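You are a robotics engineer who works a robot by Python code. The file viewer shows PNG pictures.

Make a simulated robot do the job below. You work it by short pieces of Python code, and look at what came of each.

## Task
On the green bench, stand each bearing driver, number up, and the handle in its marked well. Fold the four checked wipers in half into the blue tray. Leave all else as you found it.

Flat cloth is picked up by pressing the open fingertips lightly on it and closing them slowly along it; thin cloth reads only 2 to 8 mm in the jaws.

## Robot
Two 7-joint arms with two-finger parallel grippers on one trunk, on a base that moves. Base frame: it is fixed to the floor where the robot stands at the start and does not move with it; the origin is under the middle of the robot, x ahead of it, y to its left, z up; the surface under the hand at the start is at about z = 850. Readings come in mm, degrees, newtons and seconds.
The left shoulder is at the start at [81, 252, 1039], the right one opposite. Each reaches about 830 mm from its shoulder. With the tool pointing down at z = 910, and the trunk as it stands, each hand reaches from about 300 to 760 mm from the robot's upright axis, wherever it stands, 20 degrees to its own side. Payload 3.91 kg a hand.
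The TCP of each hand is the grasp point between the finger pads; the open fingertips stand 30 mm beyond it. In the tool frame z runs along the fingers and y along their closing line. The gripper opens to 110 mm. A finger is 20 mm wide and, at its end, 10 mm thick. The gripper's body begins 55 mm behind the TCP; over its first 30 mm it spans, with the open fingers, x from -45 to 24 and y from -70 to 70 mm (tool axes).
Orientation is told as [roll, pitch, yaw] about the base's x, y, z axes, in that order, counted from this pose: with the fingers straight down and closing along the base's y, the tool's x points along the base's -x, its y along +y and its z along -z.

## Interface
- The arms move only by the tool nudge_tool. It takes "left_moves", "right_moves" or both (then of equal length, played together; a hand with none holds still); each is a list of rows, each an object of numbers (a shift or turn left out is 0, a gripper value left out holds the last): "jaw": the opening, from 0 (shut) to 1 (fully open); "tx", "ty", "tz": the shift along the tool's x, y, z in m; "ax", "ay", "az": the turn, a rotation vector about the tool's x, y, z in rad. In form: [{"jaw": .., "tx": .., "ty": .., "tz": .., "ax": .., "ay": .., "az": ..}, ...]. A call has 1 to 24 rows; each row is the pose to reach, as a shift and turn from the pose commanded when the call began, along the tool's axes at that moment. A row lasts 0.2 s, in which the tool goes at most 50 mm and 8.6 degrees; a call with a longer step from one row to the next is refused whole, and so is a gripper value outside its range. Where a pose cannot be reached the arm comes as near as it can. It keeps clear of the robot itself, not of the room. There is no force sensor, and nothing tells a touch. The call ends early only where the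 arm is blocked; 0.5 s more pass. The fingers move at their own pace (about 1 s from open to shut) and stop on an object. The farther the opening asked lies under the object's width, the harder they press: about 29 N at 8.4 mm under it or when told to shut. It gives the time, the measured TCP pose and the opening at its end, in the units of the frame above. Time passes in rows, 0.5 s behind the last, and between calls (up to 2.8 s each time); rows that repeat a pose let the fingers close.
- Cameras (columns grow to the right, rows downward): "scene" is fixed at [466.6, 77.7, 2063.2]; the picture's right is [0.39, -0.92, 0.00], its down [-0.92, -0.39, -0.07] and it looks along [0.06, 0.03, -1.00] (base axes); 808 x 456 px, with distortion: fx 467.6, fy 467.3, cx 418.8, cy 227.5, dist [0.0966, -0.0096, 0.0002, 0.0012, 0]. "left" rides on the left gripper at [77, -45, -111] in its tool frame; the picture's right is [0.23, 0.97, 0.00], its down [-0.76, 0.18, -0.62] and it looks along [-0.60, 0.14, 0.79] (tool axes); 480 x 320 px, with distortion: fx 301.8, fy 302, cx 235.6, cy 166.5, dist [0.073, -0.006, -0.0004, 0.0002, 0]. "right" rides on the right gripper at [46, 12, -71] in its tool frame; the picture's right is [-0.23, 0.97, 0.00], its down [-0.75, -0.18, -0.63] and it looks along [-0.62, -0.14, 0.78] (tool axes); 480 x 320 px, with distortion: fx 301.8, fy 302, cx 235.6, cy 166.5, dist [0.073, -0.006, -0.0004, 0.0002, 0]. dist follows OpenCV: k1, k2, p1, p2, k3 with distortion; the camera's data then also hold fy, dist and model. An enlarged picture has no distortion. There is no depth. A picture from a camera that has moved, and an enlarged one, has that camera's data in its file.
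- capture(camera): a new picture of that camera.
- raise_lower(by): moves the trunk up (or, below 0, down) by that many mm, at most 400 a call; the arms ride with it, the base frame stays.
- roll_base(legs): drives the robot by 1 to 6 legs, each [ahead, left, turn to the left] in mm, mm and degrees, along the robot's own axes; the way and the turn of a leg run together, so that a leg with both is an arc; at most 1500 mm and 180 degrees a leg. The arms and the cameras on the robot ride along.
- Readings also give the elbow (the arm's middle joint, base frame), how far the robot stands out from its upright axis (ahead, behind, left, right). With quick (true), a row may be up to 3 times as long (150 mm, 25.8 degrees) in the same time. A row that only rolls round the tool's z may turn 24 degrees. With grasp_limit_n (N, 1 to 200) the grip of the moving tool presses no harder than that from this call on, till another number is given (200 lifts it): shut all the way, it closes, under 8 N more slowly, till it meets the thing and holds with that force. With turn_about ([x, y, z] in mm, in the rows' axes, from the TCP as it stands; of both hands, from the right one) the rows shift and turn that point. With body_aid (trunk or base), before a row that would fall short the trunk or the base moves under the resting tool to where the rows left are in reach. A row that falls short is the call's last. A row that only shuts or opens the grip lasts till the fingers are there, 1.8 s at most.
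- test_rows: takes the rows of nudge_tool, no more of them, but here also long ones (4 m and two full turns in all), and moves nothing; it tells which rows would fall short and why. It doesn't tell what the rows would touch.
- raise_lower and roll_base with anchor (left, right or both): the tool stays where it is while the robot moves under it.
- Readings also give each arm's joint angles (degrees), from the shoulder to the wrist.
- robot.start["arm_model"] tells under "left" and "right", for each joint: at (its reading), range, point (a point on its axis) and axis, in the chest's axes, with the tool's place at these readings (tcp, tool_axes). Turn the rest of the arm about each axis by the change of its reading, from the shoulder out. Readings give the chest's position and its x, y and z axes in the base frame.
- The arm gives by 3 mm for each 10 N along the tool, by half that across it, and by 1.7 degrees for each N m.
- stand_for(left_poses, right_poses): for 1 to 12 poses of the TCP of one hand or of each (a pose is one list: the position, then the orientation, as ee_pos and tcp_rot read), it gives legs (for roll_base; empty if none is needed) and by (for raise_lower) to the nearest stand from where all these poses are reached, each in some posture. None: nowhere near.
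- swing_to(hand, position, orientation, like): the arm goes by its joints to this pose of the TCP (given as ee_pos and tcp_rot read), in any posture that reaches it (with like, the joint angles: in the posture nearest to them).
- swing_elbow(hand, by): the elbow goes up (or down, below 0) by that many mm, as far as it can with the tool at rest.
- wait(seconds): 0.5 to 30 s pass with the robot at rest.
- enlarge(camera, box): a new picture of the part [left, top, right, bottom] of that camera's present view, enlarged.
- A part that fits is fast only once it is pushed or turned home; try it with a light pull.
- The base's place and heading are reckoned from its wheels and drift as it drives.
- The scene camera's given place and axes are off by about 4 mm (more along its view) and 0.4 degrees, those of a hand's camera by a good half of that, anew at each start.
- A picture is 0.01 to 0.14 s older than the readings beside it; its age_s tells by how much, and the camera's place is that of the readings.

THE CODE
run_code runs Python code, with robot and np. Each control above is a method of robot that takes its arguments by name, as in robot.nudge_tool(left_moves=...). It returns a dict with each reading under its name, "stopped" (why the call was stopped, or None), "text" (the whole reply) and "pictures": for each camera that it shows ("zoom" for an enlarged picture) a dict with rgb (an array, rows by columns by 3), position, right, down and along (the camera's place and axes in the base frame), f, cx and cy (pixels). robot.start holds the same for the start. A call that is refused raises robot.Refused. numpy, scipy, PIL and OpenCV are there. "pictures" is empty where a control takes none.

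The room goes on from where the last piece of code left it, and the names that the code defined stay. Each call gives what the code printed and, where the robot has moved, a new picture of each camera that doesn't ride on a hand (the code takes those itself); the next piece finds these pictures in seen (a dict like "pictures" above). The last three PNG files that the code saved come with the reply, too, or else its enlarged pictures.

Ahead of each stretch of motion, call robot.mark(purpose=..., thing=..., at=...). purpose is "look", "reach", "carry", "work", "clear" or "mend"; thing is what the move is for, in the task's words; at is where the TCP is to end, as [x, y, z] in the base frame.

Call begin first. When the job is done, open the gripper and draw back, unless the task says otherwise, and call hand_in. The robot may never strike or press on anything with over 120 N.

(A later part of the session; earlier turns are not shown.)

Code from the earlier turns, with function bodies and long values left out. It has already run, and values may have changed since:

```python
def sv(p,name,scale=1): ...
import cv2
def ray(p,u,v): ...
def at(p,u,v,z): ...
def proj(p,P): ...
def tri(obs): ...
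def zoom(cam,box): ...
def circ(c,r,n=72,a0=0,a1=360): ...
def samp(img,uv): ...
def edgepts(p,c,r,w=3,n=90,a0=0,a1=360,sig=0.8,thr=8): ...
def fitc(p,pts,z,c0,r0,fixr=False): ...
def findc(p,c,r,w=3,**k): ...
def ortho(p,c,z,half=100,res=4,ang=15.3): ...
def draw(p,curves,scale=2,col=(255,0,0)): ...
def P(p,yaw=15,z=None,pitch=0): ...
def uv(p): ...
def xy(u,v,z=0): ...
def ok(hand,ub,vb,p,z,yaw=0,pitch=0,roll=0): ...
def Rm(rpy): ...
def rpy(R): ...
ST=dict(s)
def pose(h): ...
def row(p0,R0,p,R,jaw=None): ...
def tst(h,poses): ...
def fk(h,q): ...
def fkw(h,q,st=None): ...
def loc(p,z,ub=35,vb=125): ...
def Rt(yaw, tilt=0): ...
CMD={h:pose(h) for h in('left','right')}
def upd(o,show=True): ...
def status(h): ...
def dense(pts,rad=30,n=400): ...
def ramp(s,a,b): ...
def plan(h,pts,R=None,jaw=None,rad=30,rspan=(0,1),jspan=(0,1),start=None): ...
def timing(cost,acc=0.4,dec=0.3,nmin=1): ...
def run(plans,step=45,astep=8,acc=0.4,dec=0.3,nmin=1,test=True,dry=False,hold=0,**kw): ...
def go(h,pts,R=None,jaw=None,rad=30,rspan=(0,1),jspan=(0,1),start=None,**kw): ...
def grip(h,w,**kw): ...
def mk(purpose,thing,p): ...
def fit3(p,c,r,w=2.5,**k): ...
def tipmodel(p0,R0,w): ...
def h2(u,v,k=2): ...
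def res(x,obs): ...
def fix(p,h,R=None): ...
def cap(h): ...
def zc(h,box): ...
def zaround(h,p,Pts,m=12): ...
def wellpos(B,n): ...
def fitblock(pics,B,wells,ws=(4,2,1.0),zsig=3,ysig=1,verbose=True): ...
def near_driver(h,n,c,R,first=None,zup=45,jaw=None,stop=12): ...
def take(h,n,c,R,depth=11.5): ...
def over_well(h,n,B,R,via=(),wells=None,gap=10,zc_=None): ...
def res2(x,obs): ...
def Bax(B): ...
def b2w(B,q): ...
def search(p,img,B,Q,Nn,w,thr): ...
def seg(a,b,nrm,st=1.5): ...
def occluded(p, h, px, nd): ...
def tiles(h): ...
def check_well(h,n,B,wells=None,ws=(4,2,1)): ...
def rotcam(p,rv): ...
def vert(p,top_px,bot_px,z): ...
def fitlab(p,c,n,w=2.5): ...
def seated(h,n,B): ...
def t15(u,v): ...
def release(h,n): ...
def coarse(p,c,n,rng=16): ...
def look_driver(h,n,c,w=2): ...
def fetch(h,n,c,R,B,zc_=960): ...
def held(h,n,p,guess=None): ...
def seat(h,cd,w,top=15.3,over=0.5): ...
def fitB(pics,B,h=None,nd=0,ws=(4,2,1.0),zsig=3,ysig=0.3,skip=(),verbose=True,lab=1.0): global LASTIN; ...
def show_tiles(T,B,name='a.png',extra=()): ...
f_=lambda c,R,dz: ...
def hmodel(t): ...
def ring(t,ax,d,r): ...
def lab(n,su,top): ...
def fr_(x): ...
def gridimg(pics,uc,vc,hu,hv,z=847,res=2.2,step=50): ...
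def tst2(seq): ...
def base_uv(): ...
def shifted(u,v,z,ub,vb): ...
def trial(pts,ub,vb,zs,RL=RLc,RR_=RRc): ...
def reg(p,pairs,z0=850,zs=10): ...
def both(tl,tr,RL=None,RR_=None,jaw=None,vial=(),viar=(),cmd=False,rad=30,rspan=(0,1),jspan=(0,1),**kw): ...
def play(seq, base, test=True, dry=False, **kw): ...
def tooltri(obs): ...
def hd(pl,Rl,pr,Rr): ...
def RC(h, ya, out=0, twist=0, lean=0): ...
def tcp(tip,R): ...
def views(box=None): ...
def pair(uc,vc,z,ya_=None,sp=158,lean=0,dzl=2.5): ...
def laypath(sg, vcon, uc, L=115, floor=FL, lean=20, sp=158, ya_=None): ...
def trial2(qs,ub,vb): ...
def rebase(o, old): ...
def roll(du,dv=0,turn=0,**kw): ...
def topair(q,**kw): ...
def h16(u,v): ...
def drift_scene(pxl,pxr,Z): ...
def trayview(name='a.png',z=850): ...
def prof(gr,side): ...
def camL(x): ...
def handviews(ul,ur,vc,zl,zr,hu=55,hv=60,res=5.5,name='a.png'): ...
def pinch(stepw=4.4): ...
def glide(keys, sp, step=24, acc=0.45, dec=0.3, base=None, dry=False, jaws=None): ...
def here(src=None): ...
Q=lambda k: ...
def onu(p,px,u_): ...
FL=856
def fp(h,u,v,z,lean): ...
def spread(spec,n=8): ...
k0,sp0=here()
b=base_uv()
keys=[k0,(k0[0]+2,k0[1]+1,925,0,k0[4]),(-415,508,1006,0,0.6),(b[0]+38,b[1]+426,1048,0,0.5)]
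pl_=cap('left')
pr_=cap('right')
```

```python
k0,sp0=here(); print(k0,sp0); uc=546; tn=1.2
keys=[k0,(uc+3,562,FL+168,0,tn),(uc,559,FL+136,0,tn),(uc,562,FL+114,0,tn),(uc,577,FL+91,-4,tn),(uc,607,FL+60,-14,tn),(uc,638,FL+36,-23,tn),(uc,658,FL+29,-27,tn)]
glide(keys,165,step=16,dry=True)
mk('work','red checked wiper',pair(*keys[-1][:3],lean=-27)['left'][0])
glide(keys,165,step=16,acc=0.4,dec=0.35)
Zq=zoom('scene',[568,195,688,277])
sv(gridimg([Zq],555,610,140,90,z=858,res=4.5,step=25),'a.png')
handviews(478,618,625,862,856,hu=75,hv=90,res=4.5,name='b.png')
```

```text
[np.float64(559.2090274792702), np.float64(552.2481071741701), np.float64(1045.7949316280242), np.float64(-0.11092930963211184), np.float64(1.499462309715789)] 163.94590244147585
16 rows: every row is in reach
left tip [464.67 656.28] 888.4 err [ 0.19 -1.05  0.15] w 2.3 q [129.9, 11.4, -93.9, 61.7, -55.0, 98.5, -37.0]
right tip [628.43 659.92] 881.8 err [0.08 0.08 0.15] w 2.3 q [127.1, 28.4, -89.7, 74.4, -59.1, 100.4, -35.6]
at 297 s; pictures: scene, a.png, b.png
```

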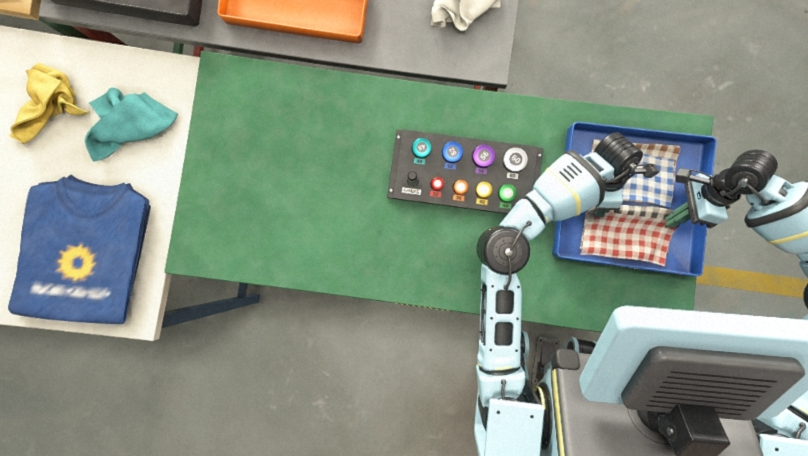

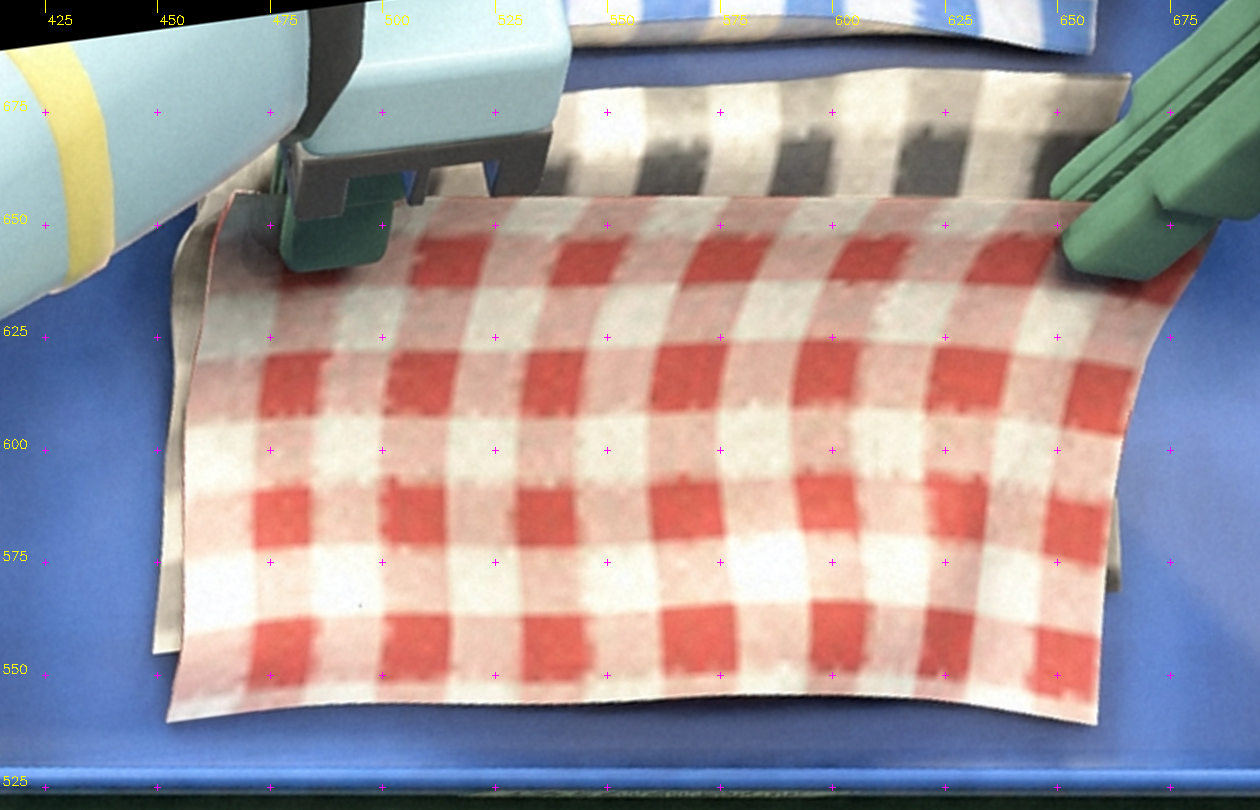

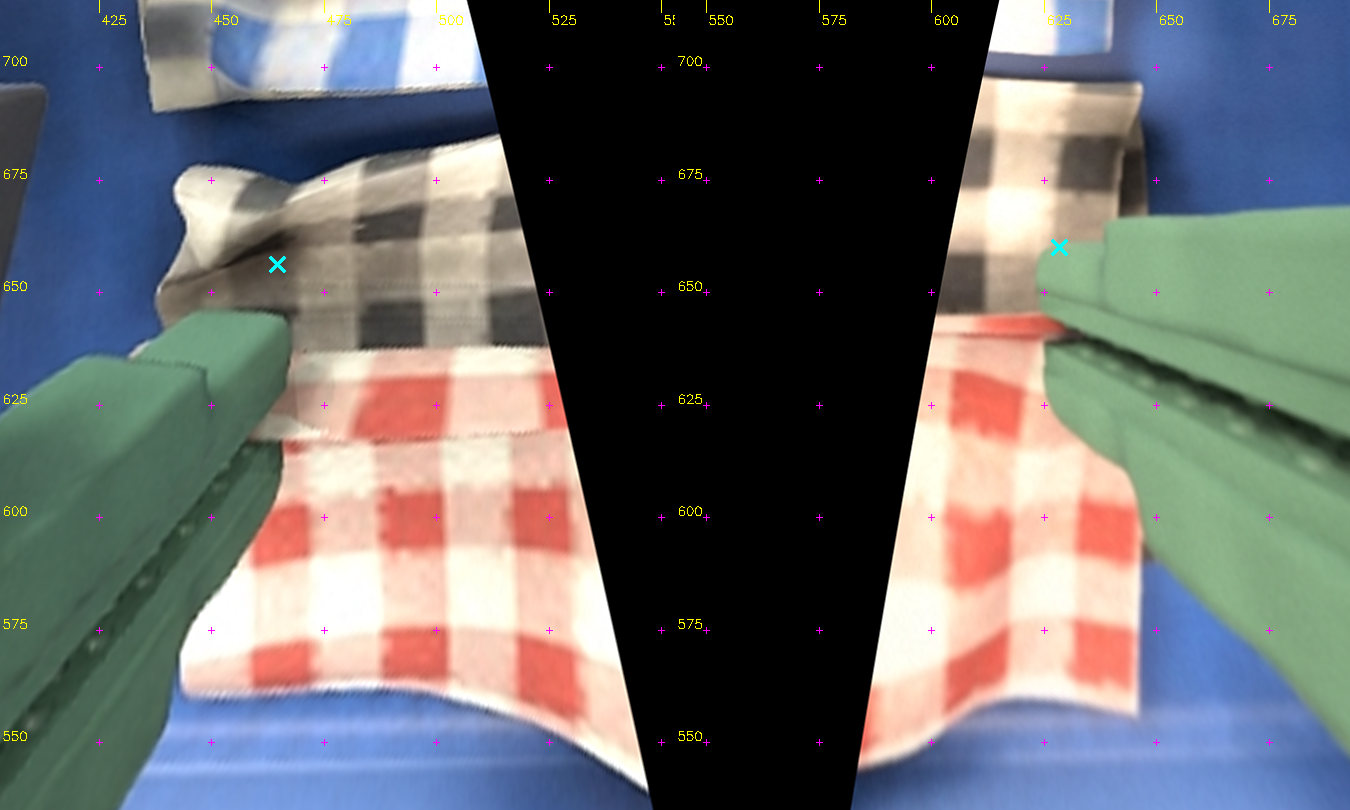

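```python
k0,sp0=here(CMD)
keys=[k0,(k0[0],k0[1]+12,FL+29,-29,tn)]
mk('work','red checked wiper',pair(*keys[-1][:3],lean=-29)['left'][0])
glide(keys,163.5,step=8,base=dict(CMD))
Zq=zoom('scene',[568,195,688,277])
sv(gridimg([Zq],555,610,140,90,z=858,res=4.5,step=25),'a.png')
handviews(478,618,625,862,856,hu=75,hv=90,res=4.5,name='b.png')
```

```text
left tip [464.87 668.77] 888.2 err [ 0.63 -0.44 -0.07] w 2.3 q [129.1, 7.8, -94.0, 53.2, -54.4, 102.4, -40.2]
right tip [628.22 671.7 ] 881.6 err [ 0.05 -0.45 -0.07] w 2.3 q [126.7, 25.7, -89.8, 68.1, -58.5, 103.1, -38.2]
at 298 s; pictures: scene, a.png, b.png
```

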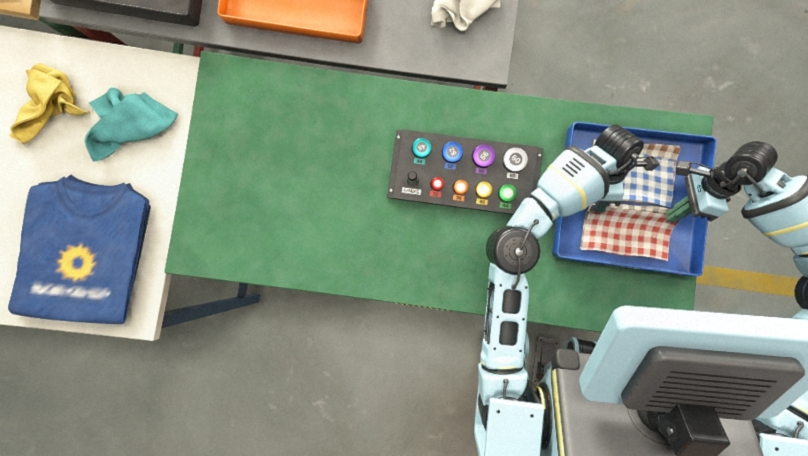

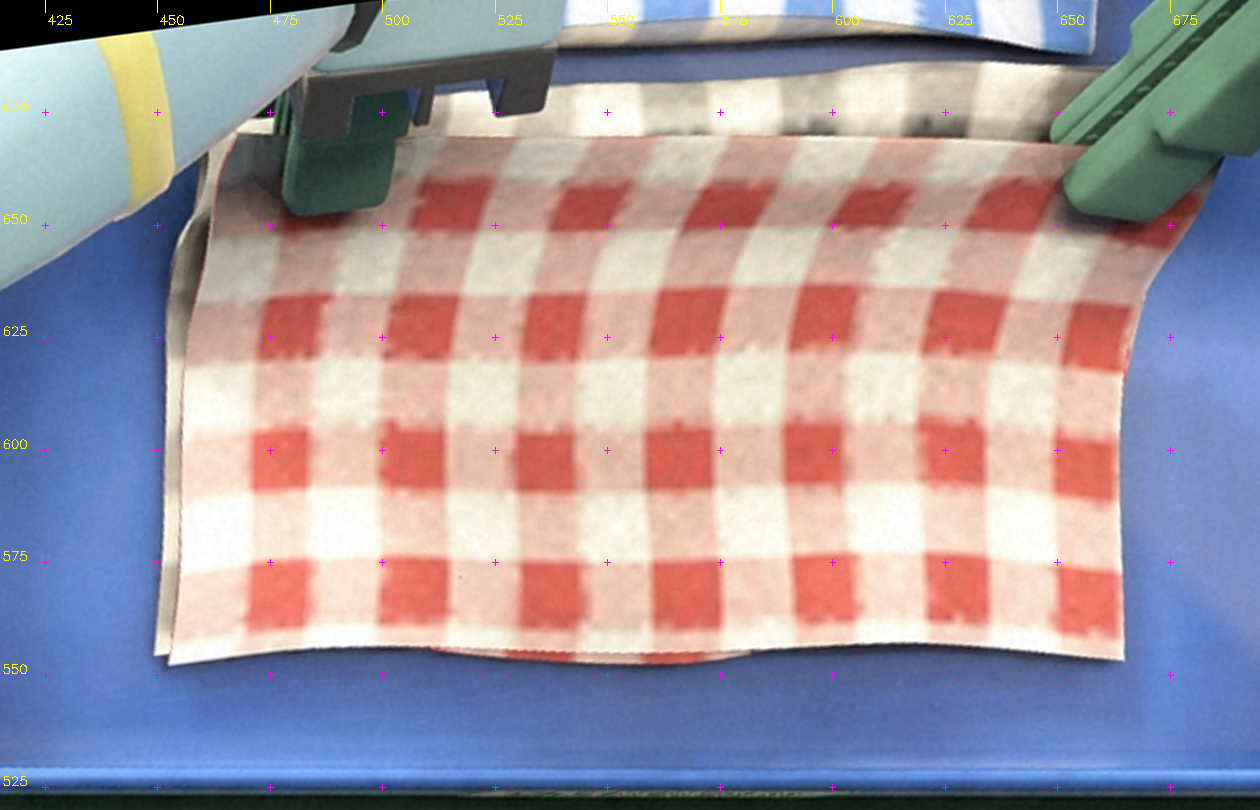

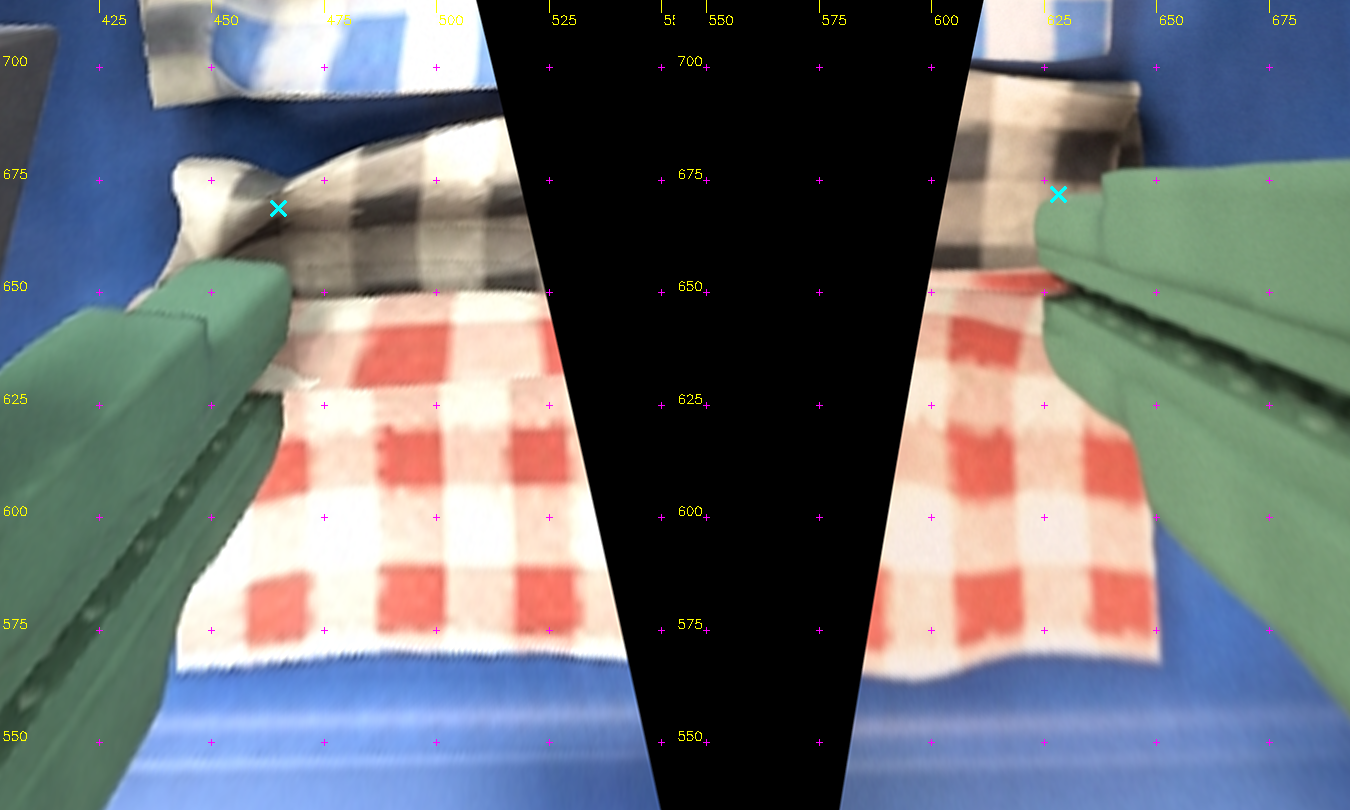

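```python
k0,sp0=here(CMD)
keys=[k0,(k0[0],k0[1]+5,FL+32,-29,tn),(k0[0],k0[1]+16,FL+42,-28,tn),(k0[0],k0[1]+26,FL+88,-20,tn)]
glide(keys,163.5,step=12,base=dict(CMD),jaws=[0,12,26,50],acc=0.3,dec=0.5,dry=True)
mk('clear','red checked wiper',pair(*keys[-1][:3],lean=-20)['left'][0])
glide(keys,163.5,step=12,base=dict(CMD),jaws=[0,12,26,50],acc=0.3,dec=0.5)
Zq=zoom('scene',[568,190,688,277])
sv(gridimg([Zq],555,620,140,100,z=862,res=4.5,step=25),'a.png')
views()
```

```text
8 rows: every row is in reach
left tip [464.88 694.28] 947.5 err [ 0.06 -0.68  0.23] w 50.5 q [135.7, 6.9, -92.3, 51.3, -57.4, 102.3, -41.3]
right tip [628.44 697.62] 941.3 err [ 0.08 -0.7   0.63] w 50.2 q [134.0, 25.0, -89.5, 66.4, -60.2, 103.1, -39.5]
at 300 s; pictures: scene, a.png
```

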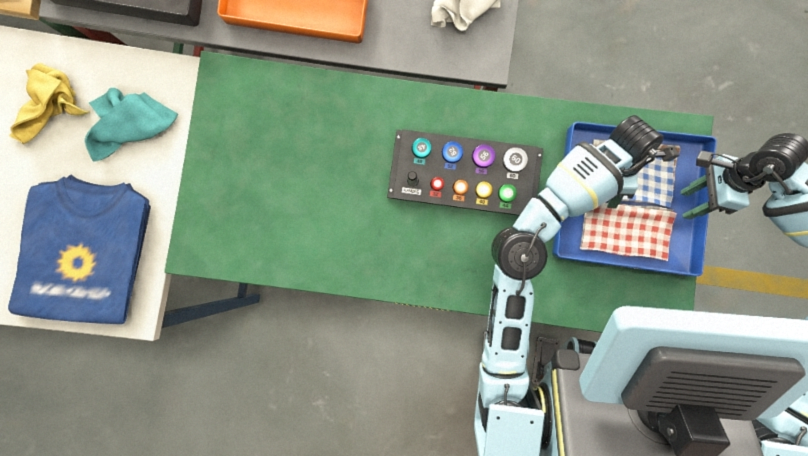

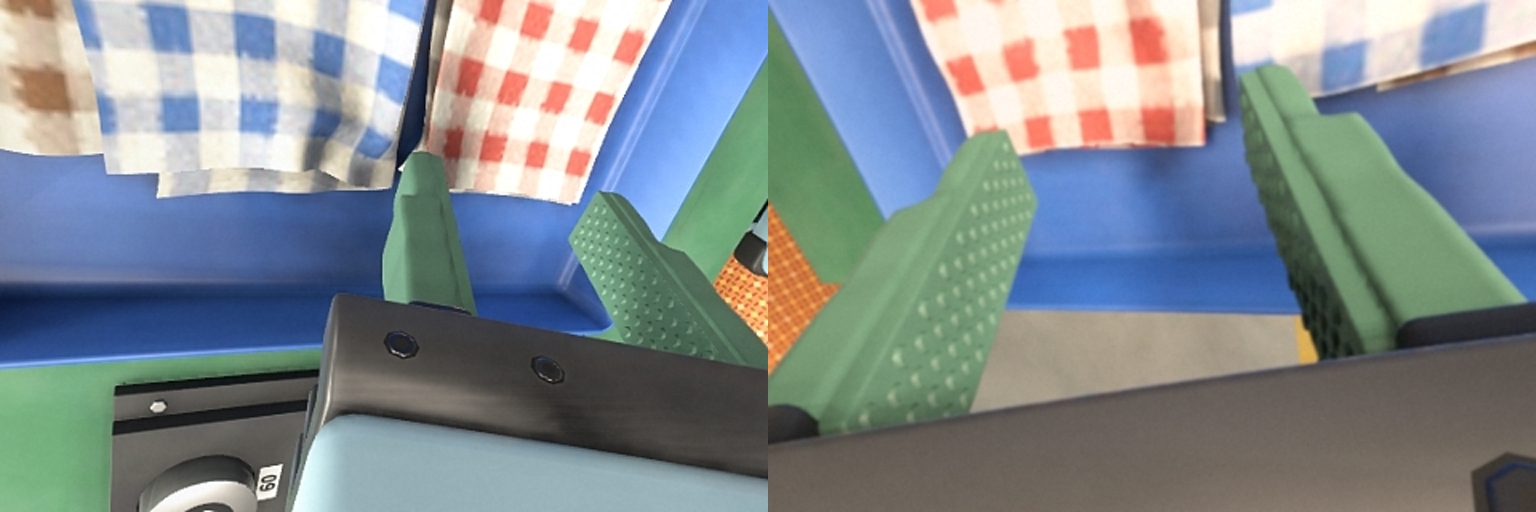

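```python
Zq=zoom('scene',[568,190,688,277])
sv(gridimg([Zq],555,620,140,100,z=862,res=4.5,step=25),'a.png')
handviews(478,618,700,866,860,hu=75,hv=150,res=3.4,name='b.png')
sv(zoom('scene',[380,120,555,225]),'c.png',1.4)
```

```text
at 300 s; pictures: a.png, b.png, c.png
```

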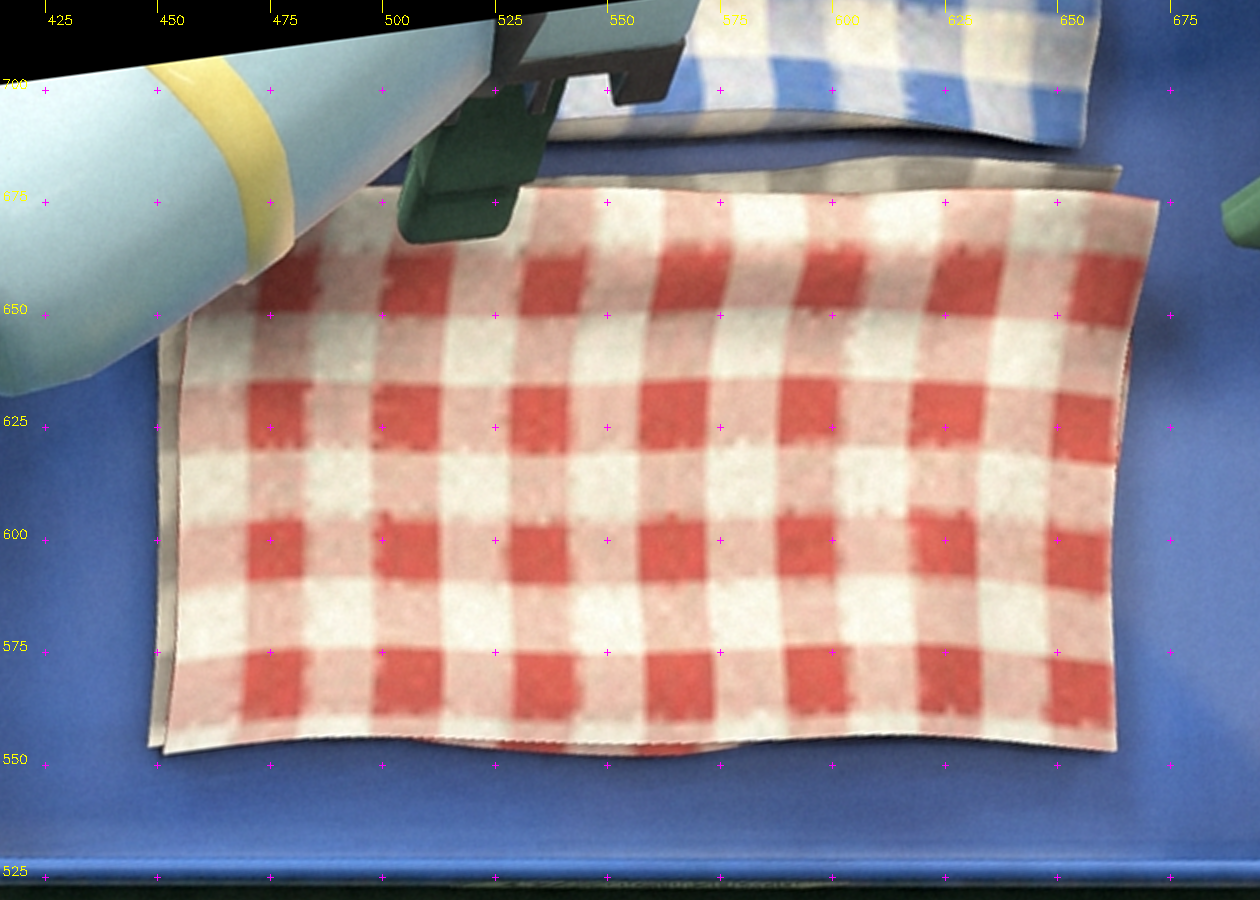

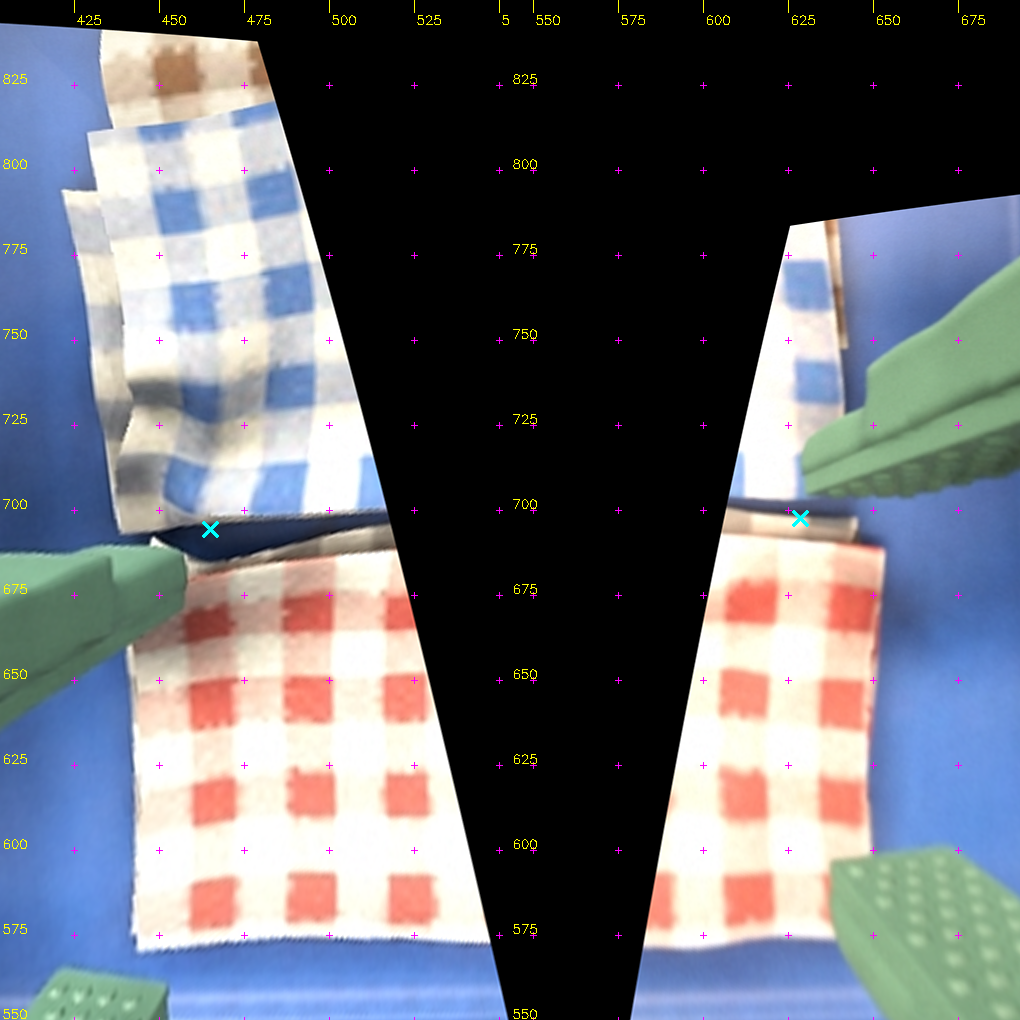

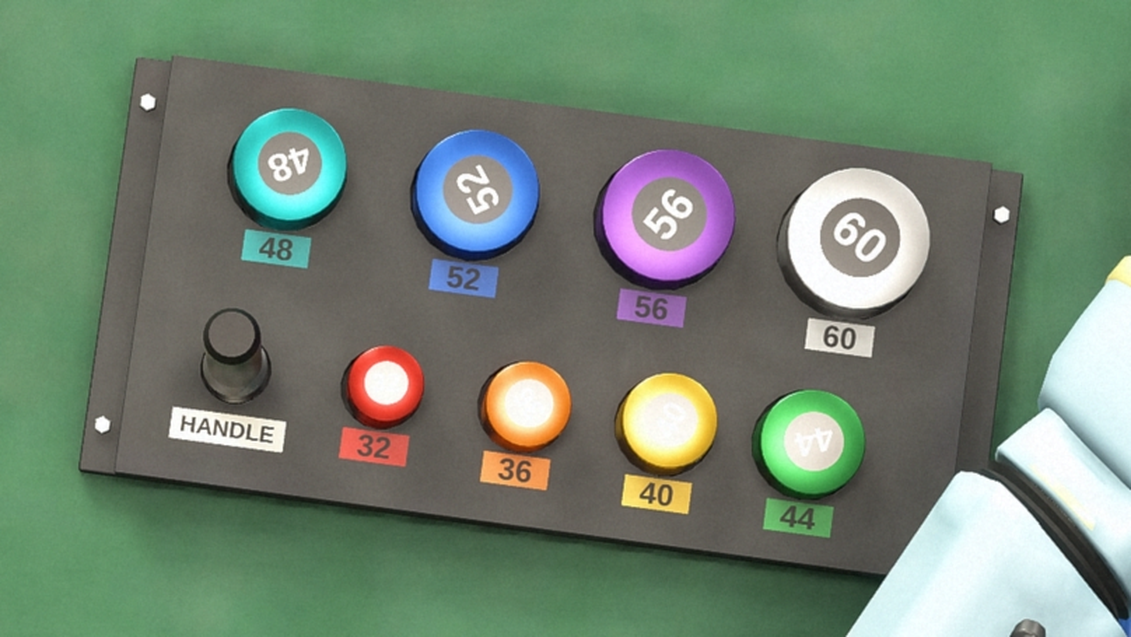

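```python
b=base_uv()
q=pair(b[0]+5,b[1]+325,1030,sp=300,lean=0)
pl,pr=CMD['left'][0],CMD['right'][0]
mk('clear','blue tray',q['left'][0])
topair(q,jaw=110,vial=[pl+xy(-10,-50,70)],viar=[pr+xy(10,-50,70)],rad=70,jspan=(0.1,0.8),step=42)
trayview('a.png',z=860)
sv(zoom('scene',[0,30,400,330]),'b.png',1.3)
```

```text
left uv [373.62 452.12] z 1062.4 err [0.15 0.99 0.56] [0.1, 12.1, 105.4] w 109.9 q [152.9, 45.3, -78.9, 127.2, -52.3, 89.4, -5.4]
right uv [687.99 452.23] z 1056.5 err [ 0.75 -0.82 -0.34] [-0.1, 12.2, -75.0] w 109.9 q [151.5, 55.7, -75.3, 133.4, -51.0, 92.6, -1.5]
at 302 s; pictures: scene, a.png, b.png
```

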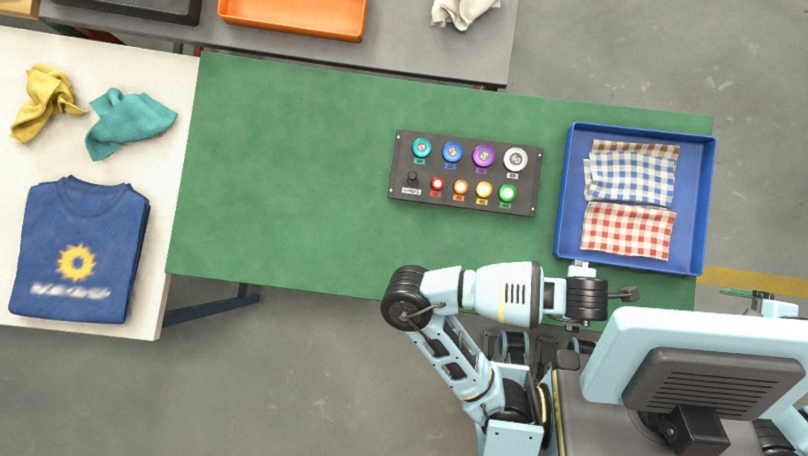

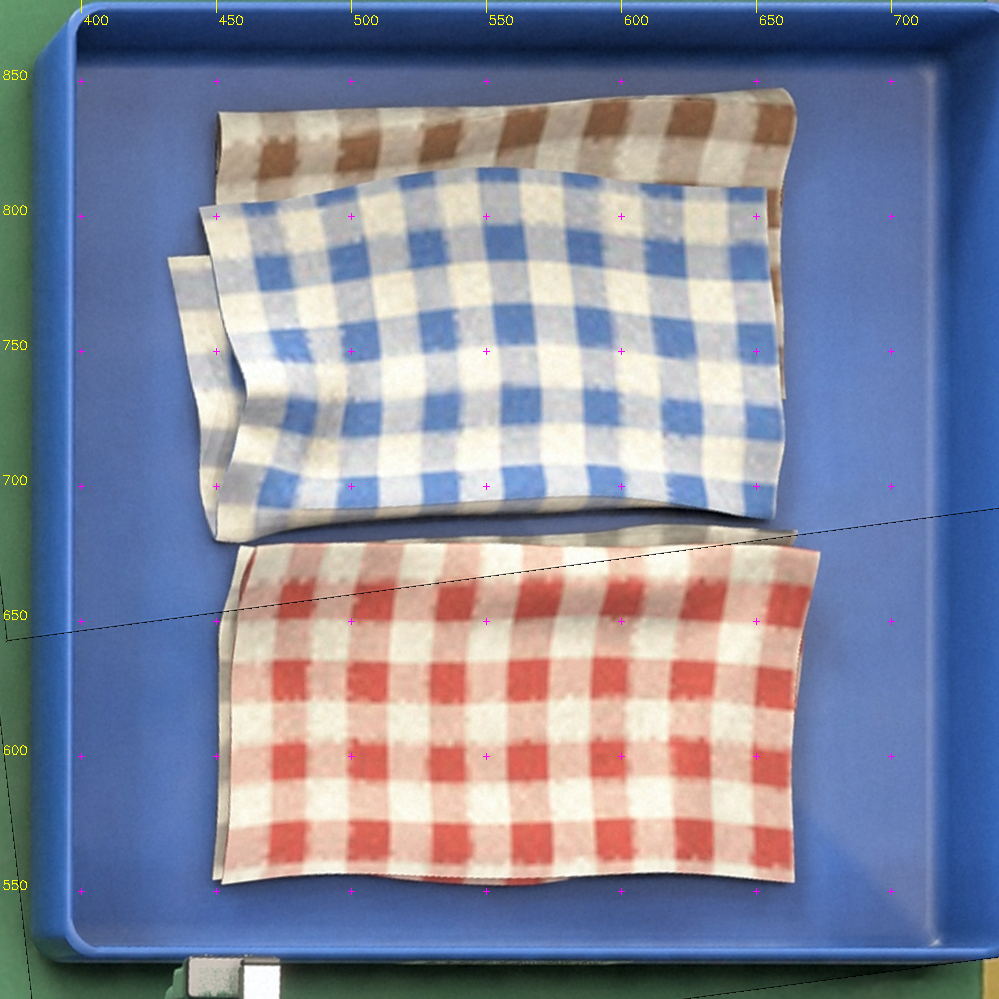

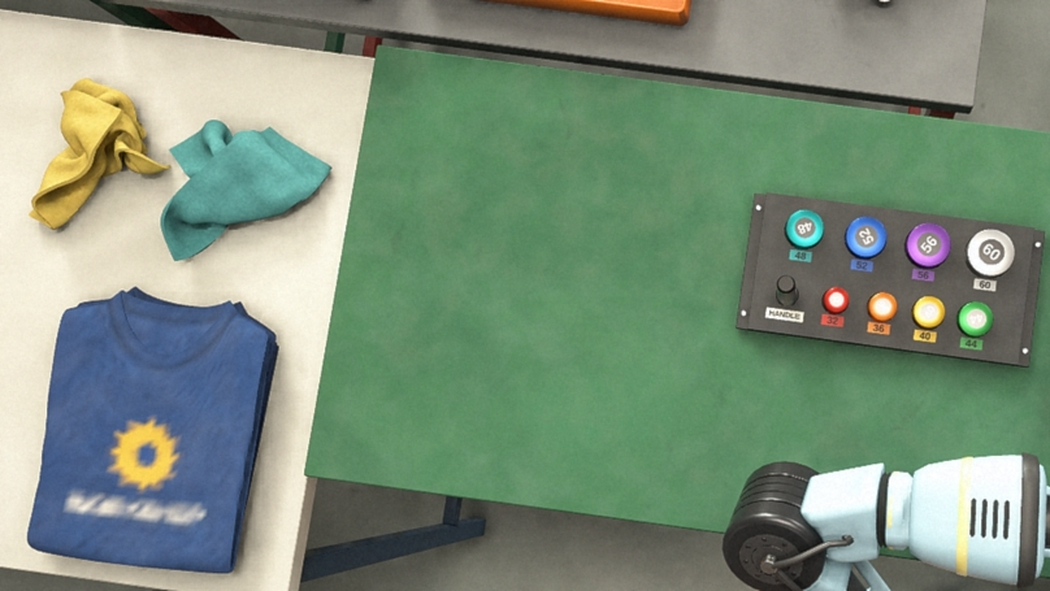

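```python
A=robot.start['pictures']['scene']['rgb']; B=robot.capture(camera='scene')['pictures']['scene']['rgb']
D=cv2.GaussianBlur(np.abs(A.astype(float)-B*(A.mean()/B.mean())).max(2),(0,0),1)
sv(np.vstack([np.hstack([A,B]),np.hstack([np.dstack([np.clip(D*4,0,255).astype(np.uint8)]*3),((A.astype(int)+B)//2).astype(np.uint8)])]),'a.png')
```

```text
at 302 s; pictures: a.png
```

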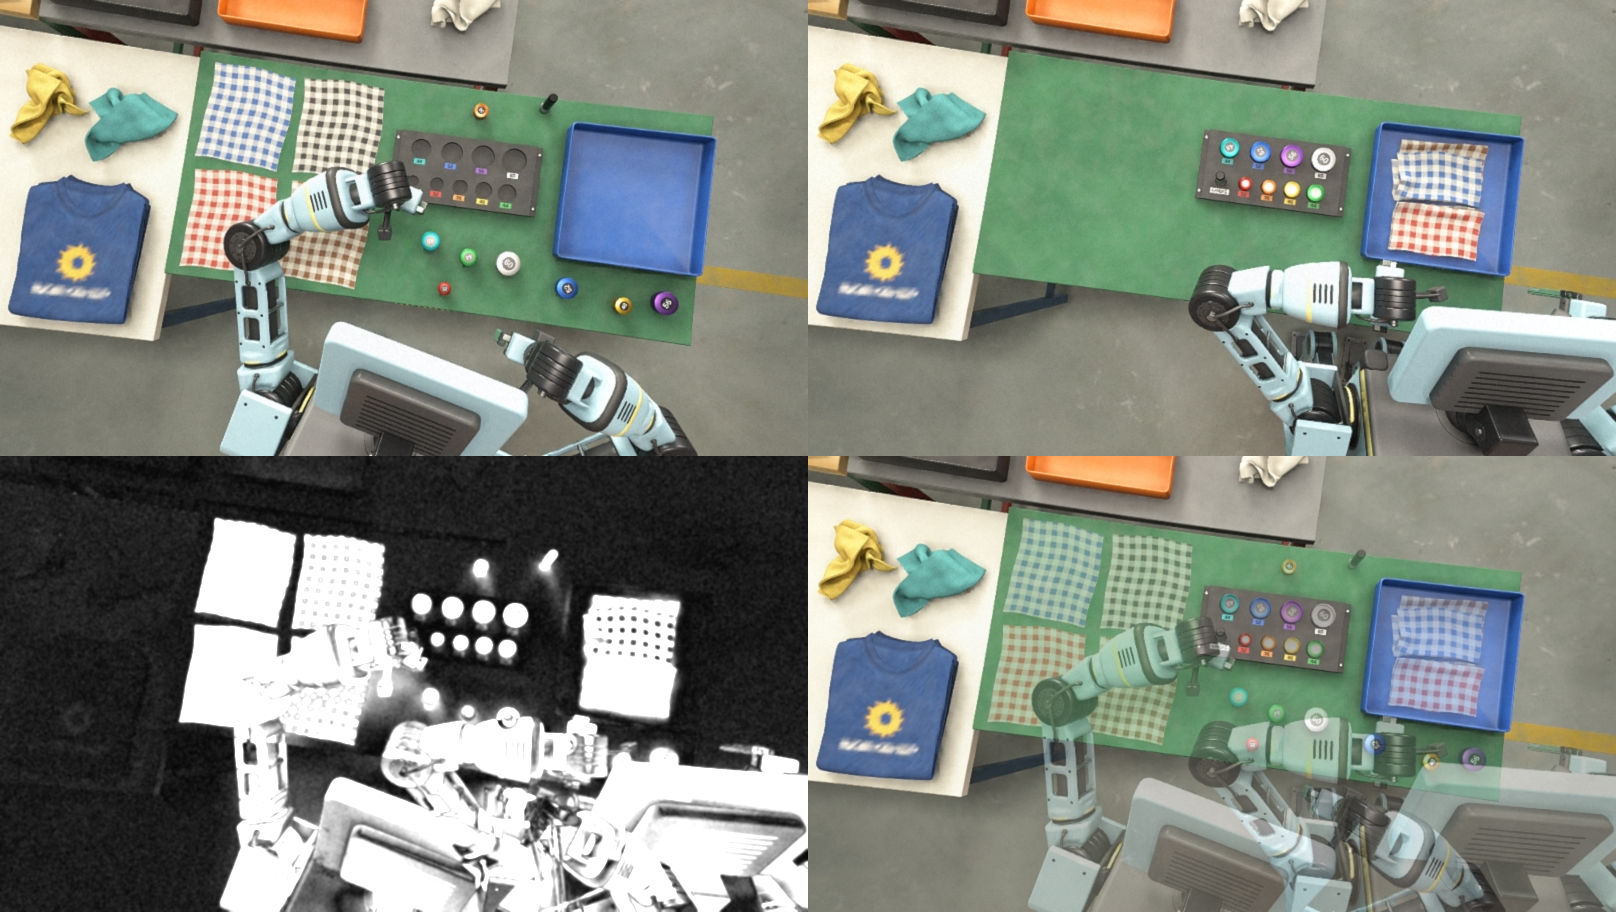

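Request:
hand_in()

```text
Handed in.
```

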